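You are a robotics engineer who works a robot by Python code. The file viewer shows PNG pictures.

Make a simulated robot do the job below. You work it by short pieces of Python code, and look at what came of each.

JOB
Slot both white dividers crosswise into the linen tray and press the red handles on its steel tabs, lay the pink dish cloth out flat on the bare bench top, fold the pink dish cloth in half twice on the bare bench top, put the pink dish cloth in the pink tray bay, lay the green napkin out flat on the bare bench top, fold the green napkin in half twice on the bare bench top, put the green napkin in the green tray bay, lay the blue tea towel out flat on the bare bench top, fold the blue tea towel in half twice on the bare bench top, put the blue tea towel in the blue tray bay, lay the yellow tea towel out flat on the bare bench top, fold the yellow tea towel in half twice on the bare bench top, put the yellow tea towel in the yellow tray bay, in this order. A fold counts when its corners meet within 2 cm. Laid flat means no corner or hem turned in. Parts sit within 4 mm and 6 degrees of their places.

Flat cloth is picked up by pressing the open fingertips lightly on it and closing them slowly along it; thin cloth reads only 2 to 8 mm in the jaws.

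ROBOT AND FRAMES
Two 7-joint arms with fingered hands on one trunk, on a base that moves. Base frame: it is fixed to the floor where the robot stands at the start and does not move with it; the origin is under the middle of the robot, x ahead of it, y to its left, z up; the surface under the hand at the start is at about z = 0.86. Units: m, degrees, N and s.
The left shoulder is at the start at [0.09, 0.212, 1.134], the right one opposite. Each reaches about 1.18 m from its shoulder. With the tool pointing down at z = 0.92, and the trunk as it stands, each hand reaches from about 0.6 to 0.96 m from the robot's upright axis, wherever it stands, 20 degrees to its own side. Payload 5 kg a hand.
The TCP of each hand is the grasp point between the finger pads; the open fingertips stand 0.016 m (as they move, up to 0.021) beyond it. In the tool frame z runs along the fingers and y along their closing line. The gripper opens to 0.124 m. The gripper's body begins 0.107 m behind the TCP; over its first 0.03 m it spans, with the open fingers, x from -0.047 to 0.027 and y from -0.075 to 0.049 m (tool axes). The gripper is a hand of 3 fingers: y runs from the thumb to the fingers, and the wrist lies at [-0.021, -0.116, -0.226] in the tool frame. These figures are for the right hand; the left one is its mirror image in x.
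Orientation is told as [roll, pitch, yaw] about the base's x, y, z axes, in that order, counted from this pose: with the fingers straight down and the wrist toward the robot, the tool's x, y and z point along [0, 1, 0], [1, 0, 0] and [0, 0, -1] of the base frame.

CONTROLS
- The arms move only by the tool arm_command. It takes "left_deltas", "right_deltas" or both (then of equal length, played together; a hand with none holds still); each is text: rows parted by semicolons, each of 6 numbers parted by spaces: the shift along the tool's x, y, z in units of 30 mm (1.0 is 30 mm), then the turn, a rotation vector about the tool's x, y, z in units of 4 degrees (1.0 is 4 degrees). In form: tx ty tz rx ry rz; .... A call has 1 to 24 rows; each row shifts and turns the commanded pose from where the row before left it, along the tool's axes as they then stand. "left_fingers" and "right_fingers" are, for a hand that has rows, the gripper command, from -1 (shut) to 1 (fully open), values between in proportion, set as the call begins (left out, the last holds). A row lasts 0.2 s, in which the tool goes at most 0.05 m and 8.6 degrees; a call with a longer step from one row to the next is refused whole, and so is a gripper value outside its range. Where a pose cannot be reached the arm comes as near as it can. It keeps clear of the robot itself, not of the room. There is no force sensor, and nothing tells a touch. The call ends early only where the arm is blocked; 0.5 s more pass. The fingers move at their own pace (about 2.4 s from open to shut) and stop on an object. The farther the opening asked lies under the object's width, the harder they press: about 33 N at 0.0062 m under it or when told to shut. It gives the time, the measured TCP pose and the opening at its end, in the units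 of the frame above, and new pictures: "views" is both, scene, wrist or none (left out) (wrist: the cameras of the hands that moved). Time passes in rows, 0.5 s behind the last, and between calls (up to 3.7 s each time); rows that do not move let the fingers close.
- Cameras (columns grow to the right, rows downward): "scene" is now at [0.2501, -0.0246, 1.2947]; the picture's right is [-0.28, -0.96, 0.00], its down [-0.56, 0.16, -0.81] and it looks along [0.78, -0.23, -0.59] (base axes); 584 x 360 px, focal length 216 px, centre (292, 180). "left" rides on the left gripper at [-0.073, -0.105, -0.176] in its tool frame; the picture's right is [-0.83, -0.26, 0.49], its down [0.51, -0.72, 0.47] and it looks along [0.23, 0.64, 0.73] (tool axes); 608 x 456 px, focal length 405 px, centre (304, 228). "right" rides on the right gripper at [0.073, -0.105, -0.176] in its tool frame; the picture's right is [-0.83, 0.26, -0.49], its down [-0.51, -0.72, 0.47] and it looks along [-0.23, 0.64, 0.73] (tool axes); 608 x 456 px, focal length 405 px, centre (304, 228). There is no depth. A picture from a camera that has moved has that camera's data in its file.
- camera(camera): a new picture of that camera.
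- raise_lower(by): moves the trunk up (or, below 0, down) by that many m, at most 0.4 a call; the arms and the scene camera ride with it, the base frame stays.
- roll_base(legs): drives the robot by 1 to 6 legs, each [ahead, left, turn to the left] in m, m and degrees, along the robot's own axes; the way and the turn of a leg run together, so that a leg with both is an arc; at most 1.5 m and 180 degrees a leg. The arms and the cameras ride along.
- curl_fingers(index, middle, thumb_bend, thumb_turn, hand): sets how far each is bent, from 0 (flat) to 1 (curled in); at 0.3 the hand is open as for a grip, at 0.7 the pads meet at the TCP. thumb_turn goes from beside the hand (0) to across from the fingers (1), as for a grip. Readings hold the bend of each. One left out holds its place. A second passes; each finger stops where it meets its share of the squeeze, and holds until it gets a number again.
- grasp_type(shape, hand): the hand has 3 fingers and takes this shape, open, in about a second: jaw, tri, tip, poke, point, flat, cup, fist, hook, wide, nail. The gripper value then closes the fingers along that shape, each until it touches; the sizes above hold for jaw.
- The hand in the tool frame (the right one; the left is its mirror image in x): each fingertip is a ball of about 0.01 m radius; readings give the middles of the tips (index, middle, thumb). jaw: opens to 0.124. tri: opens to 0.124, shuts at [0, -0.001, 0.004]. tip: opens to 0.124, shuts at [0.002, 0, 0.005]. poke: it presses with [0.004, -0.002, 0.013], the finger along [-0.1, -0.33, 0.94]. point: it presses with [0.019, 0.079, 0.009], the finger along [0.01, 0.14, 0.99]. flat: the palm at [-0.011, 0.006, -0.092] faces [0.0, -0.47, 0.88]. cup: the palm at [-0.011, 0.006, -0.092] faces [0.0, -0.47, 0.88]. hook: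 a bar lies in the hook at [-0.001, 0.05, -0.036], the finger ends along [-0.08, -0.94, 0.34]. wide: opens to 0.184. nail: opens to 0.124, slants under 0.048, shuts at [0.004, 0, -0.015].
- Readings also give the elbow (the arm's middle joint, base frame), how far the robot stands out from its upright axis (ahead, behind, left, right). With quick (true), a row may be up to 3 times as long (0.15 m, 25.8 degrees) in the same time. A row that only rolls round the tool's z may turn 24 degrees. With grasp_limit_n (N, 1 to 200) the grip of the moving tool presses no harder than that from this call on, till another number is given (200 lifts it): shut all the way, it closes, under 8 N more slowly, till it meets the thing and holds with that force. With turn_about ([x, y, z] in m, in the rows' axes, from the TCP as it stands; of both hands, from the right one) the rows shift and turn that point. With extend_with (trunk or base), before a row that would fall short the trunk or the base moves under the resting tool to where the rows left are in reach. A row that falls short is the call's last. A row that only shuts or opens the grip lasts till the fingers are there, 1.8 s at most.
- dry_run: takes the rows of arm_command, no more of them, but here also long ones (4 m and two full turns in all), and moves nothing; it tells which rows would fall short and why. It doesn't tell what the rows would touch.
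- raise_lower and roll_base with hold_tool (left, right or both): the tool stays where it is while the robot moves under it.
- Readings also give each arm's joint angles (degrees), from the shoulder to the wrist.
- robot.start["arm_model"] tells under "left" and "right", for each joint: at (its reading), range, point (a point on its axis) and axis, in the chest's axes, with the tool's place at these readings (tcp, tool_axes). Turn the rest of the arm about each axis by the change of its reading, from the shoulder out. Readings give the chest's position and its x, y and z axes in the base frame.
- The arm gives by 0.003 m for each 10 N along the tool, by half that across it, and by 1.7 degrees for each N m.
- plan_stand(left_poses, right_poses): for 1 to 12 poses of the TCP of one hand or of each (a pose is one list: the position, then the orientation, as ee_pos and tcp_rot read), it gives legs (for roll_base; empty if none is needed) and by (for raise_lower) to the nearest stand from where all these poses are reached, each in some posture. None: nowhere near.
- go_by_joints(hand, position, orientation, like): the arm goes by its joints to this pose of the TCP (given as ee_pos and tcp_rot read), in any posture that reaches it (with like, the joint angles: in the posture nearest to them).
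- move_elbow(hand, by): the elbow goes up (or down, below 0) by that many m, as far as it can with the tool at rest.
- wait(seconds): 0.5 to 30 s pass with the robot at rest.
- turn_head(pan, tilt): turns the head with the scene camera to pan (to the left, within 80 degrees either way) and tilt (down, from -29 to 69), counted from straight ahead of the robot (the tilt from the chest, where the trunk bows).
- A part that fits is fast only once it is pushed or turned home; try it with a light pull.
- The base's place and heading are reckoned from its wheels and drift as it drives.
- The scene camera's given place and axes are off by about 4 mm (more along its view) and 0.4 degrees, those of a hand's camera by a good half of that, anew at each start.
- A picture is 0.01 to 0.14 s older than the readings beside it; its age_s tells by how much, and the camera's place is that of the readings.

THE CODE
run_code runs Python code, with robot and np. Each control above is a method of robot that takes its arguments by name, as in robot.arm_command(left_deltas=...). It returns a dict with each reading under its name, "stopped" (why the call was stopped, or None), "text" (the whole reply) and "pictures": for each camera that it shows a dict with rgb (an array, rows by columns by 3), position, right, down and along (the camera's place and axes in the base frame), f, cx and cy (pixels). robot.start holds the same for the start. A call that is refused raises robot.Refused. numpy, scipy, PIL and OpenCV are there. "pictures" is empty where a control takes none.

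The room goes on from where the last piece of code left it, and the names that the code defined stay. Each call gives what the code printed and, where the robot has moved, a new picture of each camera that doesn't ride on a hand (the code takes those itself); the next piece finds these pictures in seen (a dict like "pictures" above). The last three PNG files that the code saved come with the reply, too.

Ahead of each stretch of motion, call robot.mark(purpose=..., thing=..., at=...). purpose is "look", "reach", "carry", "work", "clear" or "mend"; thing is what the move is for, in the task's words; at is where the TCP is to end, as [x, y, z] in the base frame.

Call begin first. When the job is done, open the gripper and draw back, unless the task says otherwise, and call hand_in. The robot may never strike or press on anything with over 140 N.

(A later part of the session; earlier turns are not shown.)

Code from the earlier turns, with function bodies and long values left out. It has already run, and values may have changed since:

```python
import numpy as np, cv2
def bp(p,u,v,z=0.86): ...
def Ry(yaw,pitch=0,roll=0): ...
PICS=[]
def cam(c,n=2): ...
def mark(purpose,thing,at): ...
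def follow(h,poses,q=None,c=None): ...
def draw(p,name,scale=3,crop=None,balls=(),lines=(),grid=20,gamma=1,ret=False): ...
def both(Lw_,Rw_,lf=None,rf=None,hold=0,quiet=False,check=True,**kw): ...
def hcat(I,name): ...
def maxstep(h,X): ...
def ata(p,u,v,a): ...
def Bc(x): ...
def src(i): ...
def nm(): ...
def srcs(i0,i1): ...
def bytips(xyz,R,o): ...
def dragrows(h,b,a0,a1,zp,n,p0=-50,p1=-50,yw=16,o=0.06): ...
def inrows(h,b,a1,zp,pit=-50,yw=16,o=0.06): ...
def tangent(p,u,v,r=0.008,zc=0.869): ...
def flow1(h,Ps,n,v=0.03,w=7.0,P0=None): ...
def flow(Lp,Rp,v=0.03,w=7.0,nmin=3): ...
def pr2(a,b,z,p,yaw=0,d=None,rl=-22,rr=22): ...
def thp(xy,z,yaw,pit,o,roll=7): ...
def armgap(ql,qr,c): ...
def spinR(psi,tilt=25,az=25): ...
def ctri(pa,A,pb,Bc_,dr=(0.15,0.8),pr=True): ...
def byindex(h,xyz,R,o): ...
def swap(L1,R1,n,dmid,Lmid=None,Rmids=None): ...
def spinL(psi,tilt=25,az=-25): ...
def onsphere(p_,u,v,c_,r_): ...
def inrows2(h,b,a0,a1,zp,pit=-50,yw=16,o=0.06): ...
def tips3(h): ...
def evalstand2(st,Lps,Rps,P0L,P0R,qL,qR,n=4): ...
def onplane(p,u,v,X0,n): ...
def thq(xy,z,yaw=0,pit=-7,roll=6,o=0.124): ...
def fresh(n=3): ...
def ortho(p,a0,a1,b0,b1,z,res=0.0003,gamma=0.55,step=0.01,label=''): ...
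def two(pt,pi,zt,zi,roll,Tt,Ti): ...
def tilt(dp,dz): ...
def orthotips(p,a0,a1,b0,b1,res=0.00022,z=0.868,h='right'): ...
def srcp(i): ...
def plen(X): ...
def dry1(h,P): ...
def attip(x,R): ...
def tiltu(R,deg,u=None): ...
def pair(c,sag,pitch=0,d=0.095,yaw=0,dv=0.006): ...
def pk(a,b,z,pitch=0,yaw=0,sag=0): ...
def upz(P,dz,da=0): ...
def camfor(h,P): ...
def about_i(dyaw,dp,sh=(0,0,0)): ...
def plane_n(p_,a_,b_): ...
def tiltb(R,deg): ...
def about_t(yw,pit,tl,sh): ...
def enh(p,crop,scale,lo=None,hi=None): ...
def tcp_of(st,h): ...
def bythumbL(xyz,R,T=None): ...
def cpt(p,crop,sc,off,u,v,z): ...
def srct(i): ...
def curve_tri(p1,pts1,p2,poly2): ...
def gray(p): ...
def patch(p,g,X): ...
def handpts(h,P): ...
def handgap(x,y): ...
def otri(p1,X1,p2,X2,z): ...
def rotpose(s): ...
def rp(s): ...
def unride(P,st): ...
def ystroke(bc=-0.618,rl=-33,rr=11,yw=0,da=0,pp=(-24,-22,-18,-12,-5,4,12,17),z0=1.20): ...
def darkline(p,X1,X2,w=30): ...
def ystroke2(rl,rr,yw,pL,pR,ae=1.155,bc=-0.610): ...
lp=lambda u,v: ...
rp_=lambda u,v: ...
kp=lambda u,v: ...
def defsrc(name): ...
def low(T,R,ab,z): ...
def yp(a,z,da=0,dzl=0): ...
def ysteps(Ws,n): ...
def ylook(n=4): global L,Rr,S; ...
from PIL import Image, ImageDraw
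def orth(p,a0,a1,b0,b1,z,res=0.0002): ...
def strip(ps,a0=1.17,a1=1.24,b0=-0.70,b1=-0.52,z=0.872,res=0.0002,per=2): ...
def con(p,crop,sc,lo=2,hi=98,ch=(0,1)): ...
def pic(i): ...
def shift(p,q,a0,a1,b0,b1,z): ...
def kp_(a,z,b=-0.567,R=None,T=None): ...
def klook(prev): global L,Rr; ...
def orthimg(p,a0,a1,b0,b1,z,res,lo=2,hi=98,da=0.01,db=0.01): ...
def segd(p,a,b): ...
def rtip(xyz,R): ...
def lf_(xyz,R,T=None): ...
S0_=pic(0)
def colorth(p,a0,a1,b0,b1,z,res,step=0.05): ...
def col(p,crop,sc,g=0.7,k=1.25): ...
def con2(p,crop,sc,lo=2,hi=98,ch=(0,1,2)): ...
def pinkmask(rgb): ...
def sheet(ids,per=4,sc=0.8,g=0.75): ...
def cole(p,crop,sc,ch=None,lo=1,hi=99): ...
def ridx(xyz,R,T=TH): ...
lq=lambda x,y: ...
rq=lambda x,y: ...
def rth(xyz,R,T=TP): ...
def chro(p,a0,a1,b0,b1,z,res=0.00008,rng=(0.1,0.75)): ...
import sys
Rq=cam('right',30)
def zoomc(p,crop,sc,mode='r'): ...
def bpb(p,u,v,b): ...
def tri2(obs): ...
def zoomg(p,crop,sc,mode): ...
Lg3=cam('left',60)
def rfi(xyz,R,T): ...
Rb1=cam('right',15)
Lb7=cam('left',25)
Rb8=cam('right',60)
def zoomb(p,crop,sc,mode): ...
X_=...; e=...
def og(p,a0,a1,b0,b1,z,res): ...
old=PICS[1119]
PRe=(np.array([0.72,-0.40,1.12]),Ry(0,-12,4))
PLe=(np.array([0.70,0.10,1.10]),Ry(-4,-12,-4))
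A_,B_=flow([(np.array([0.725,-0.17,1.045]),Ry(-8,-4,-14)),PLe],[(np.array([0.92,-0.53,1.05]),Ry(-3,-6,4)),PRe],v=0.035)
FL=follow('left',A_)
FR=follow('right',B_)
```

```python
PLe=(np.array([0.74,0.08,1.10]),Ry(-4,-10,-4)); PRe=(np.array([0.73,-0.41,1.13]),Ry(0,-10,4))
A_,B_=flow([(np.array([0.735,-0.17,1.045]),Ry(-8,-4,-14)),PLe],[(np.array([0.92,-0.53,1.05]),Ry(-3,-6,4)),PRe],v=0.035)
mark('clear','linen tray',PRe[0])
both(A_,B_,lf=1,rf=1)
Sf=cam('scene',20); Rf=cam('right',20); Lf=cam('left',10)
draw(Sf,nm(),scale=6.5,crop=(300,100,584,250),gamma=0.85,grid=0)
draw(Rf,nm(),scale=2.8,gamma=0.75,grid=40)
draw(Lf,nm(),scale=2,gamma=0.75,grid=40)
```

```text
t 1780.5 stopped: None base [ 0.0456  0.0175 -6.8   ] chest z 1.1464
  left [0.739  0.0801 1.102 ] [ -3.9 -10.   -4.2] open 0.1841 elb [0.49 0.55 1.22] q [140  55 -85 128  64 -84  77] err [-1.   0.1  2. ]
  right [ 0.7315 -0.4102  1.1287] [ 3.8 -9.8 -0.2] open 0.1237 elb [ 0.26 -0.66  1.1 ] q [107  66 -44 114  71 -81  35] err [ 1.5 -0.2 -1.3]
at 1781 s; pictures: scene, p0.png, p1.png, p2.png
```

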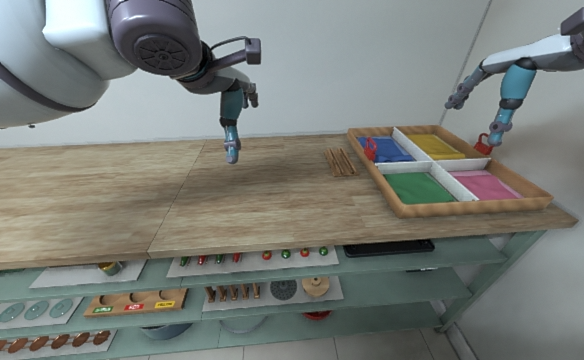

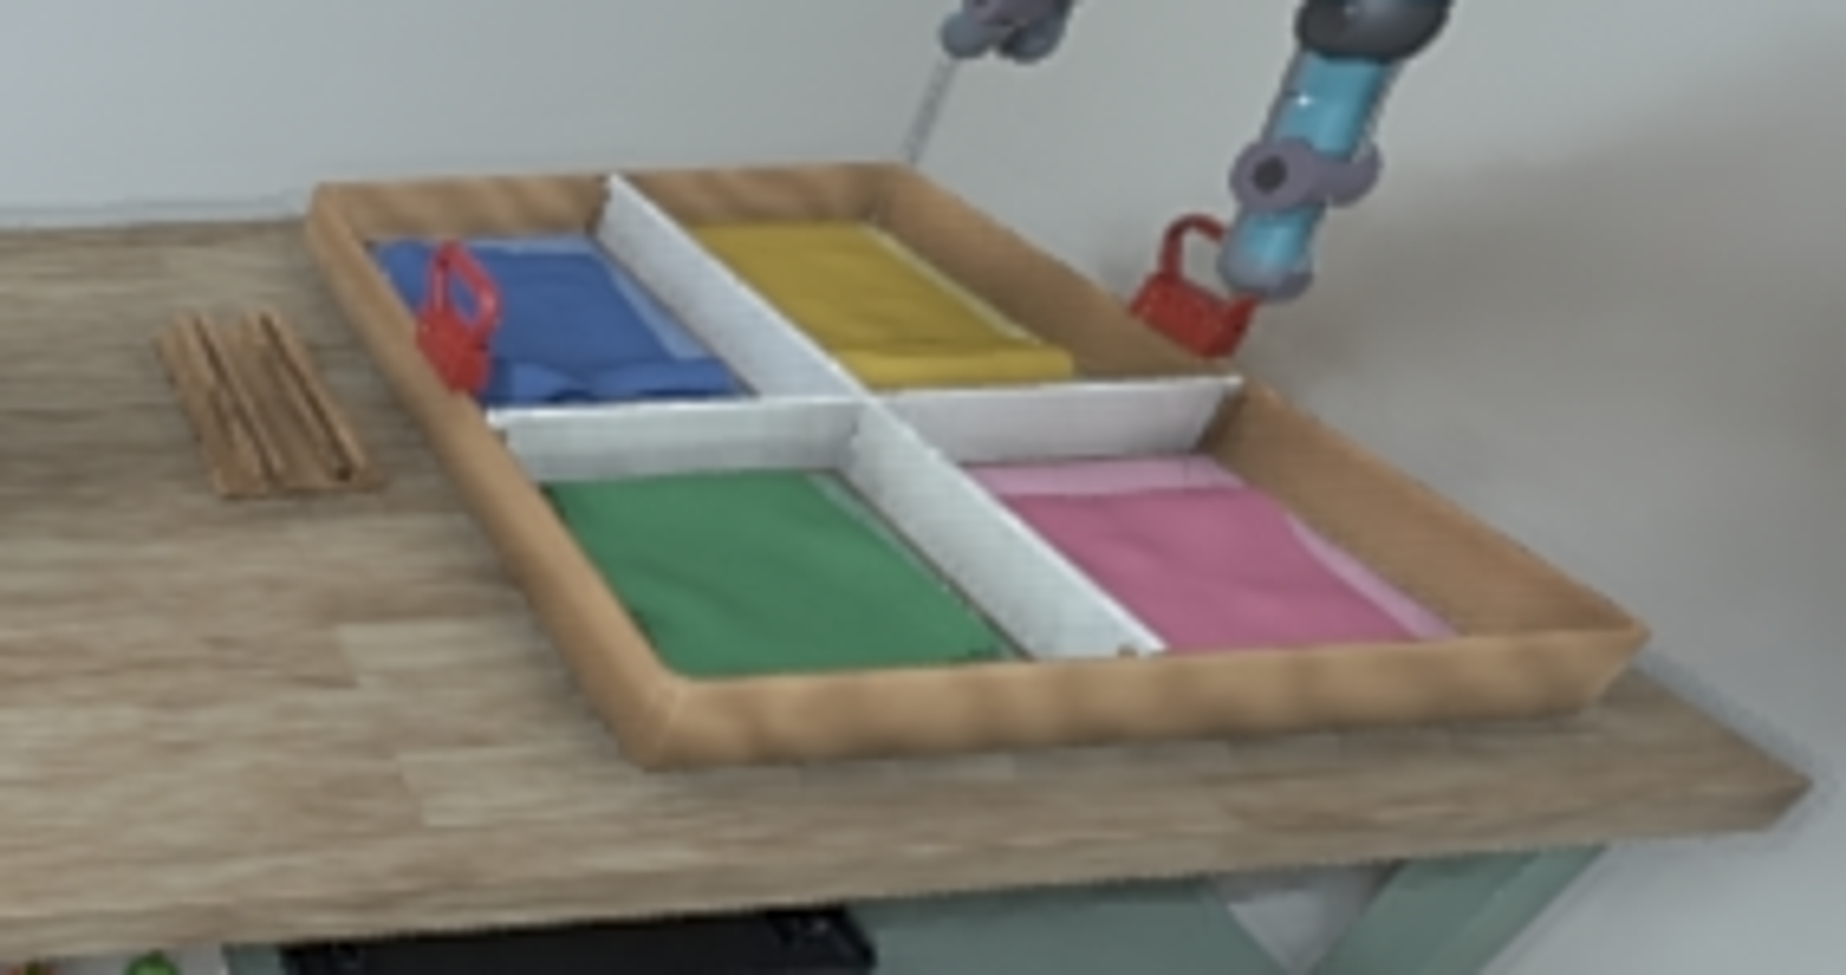

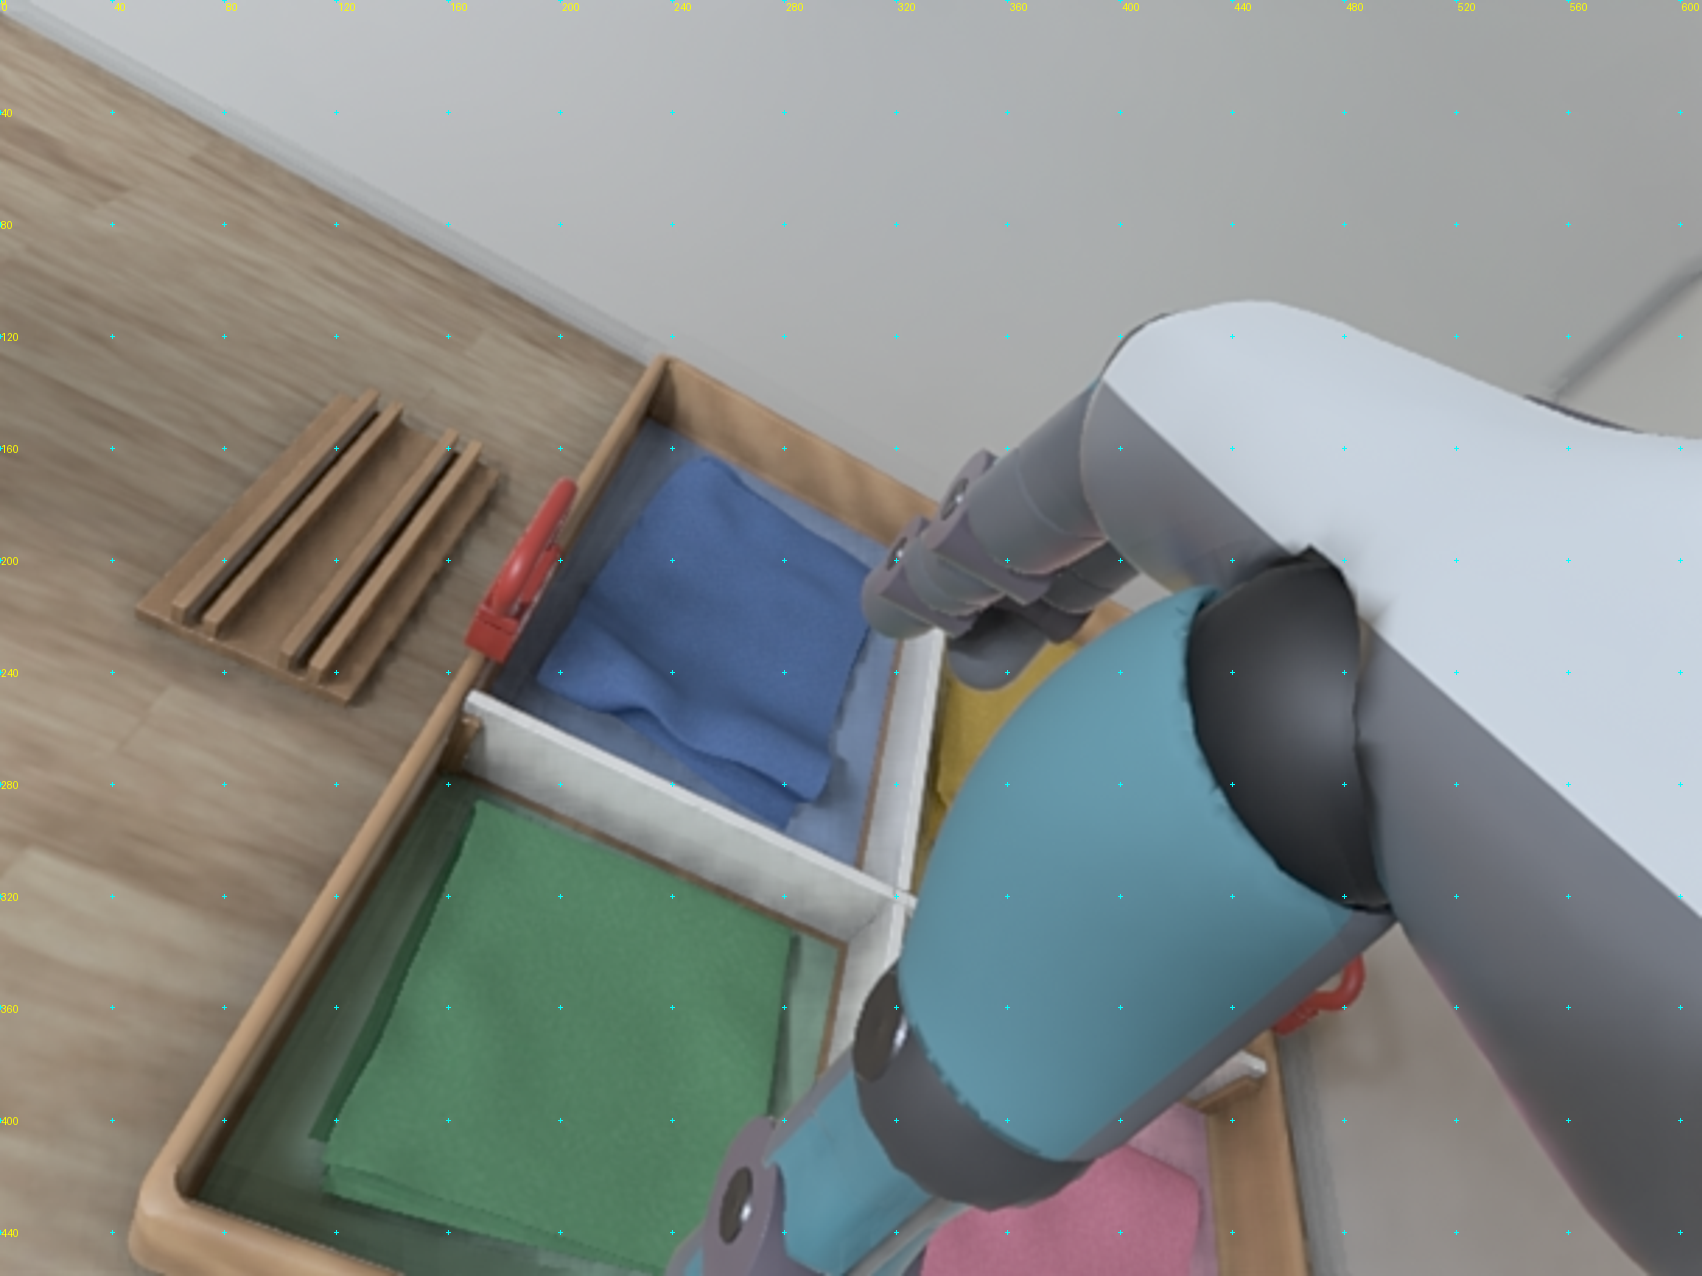

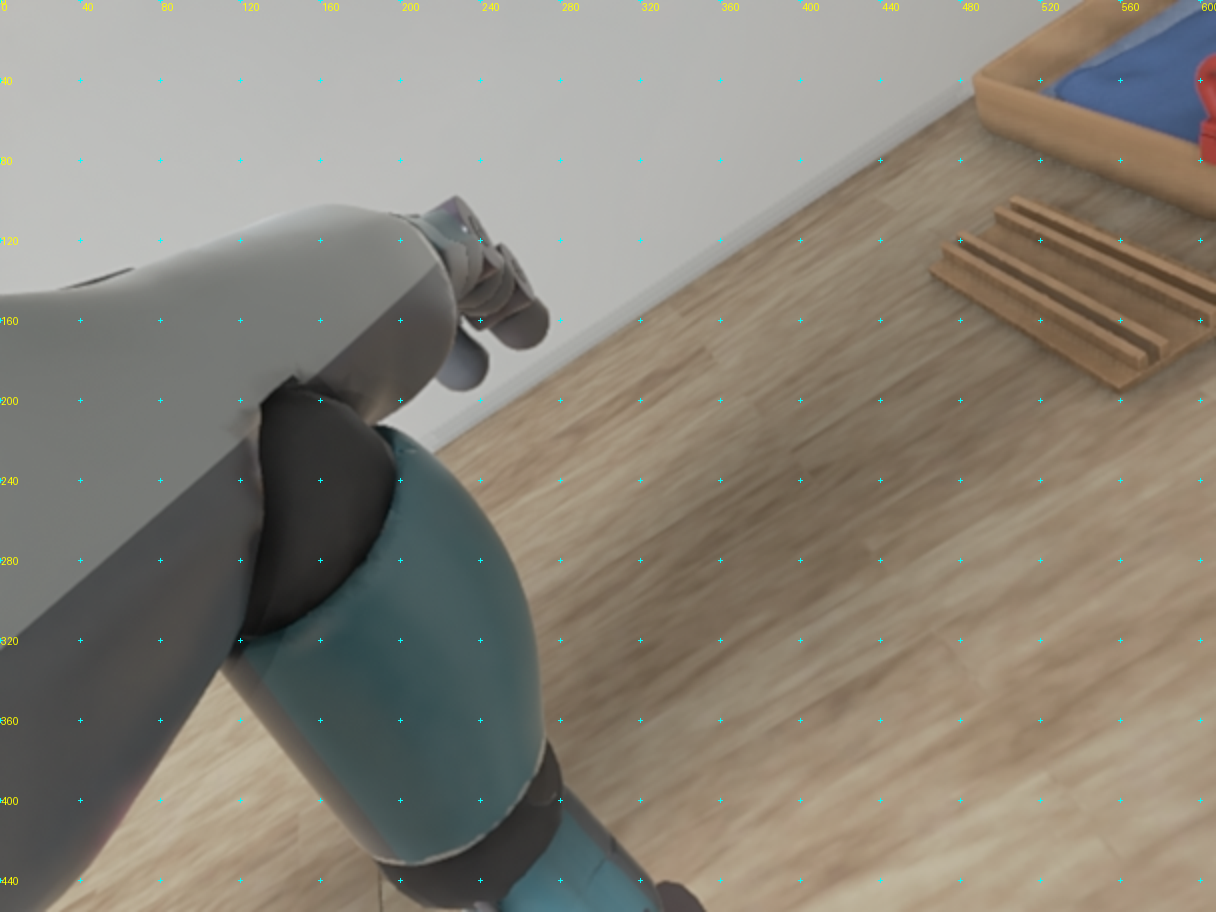

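```python
Rf2=cam('right',60)
hcat([og(Rf2,0.715,0.775,-0.38,-0.32,0.870,0.0001),og(Lg3,0.715,0.775,-0.38,-0.32,0.870,0.0001),og(Lb7,0.715,0.775,-0.38,-0.32,0.870,0.0001)],nm())
hcat([colorth(S0_,0.60,1.30,-0.84,-0.12,0.91,0.00075,0.05),colorth(Sf,0.60,1.30,-0.84,-0.12,0.91,0.00075,0.05)],nm())
print(np.round(Rf2['position'],3), sys._getframe().f_code.co_filename)
```

```text
[ 0.598 -0.346  1.285] code852
at 1781 s; pictures: p3.png, p4.png
```

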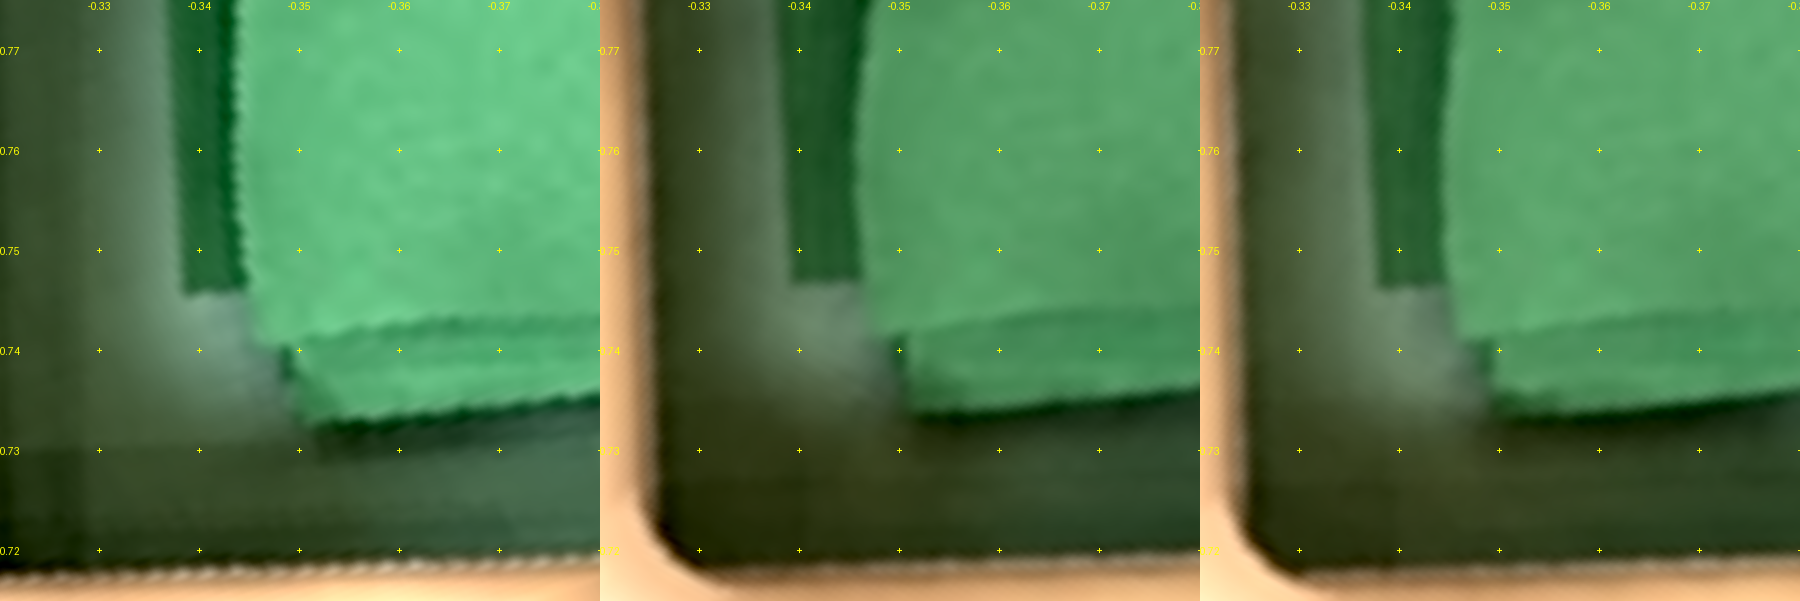

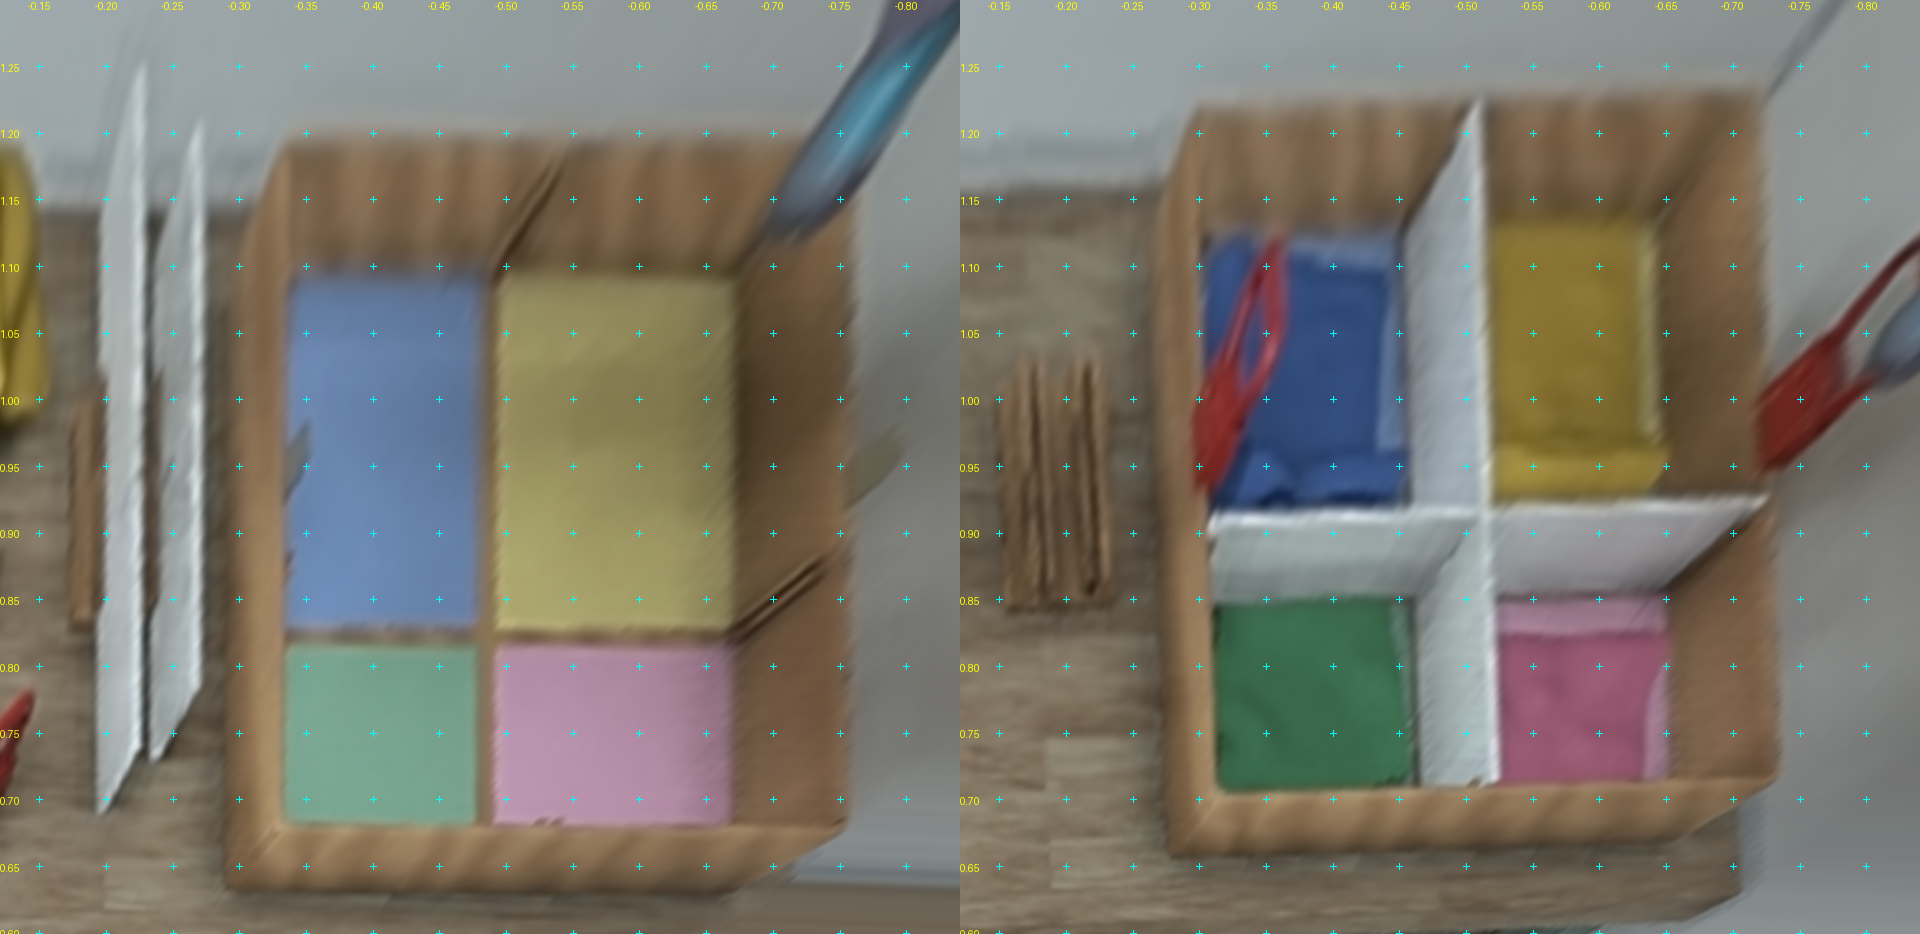

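Request:
hand_in()

```text
Handed in.
```

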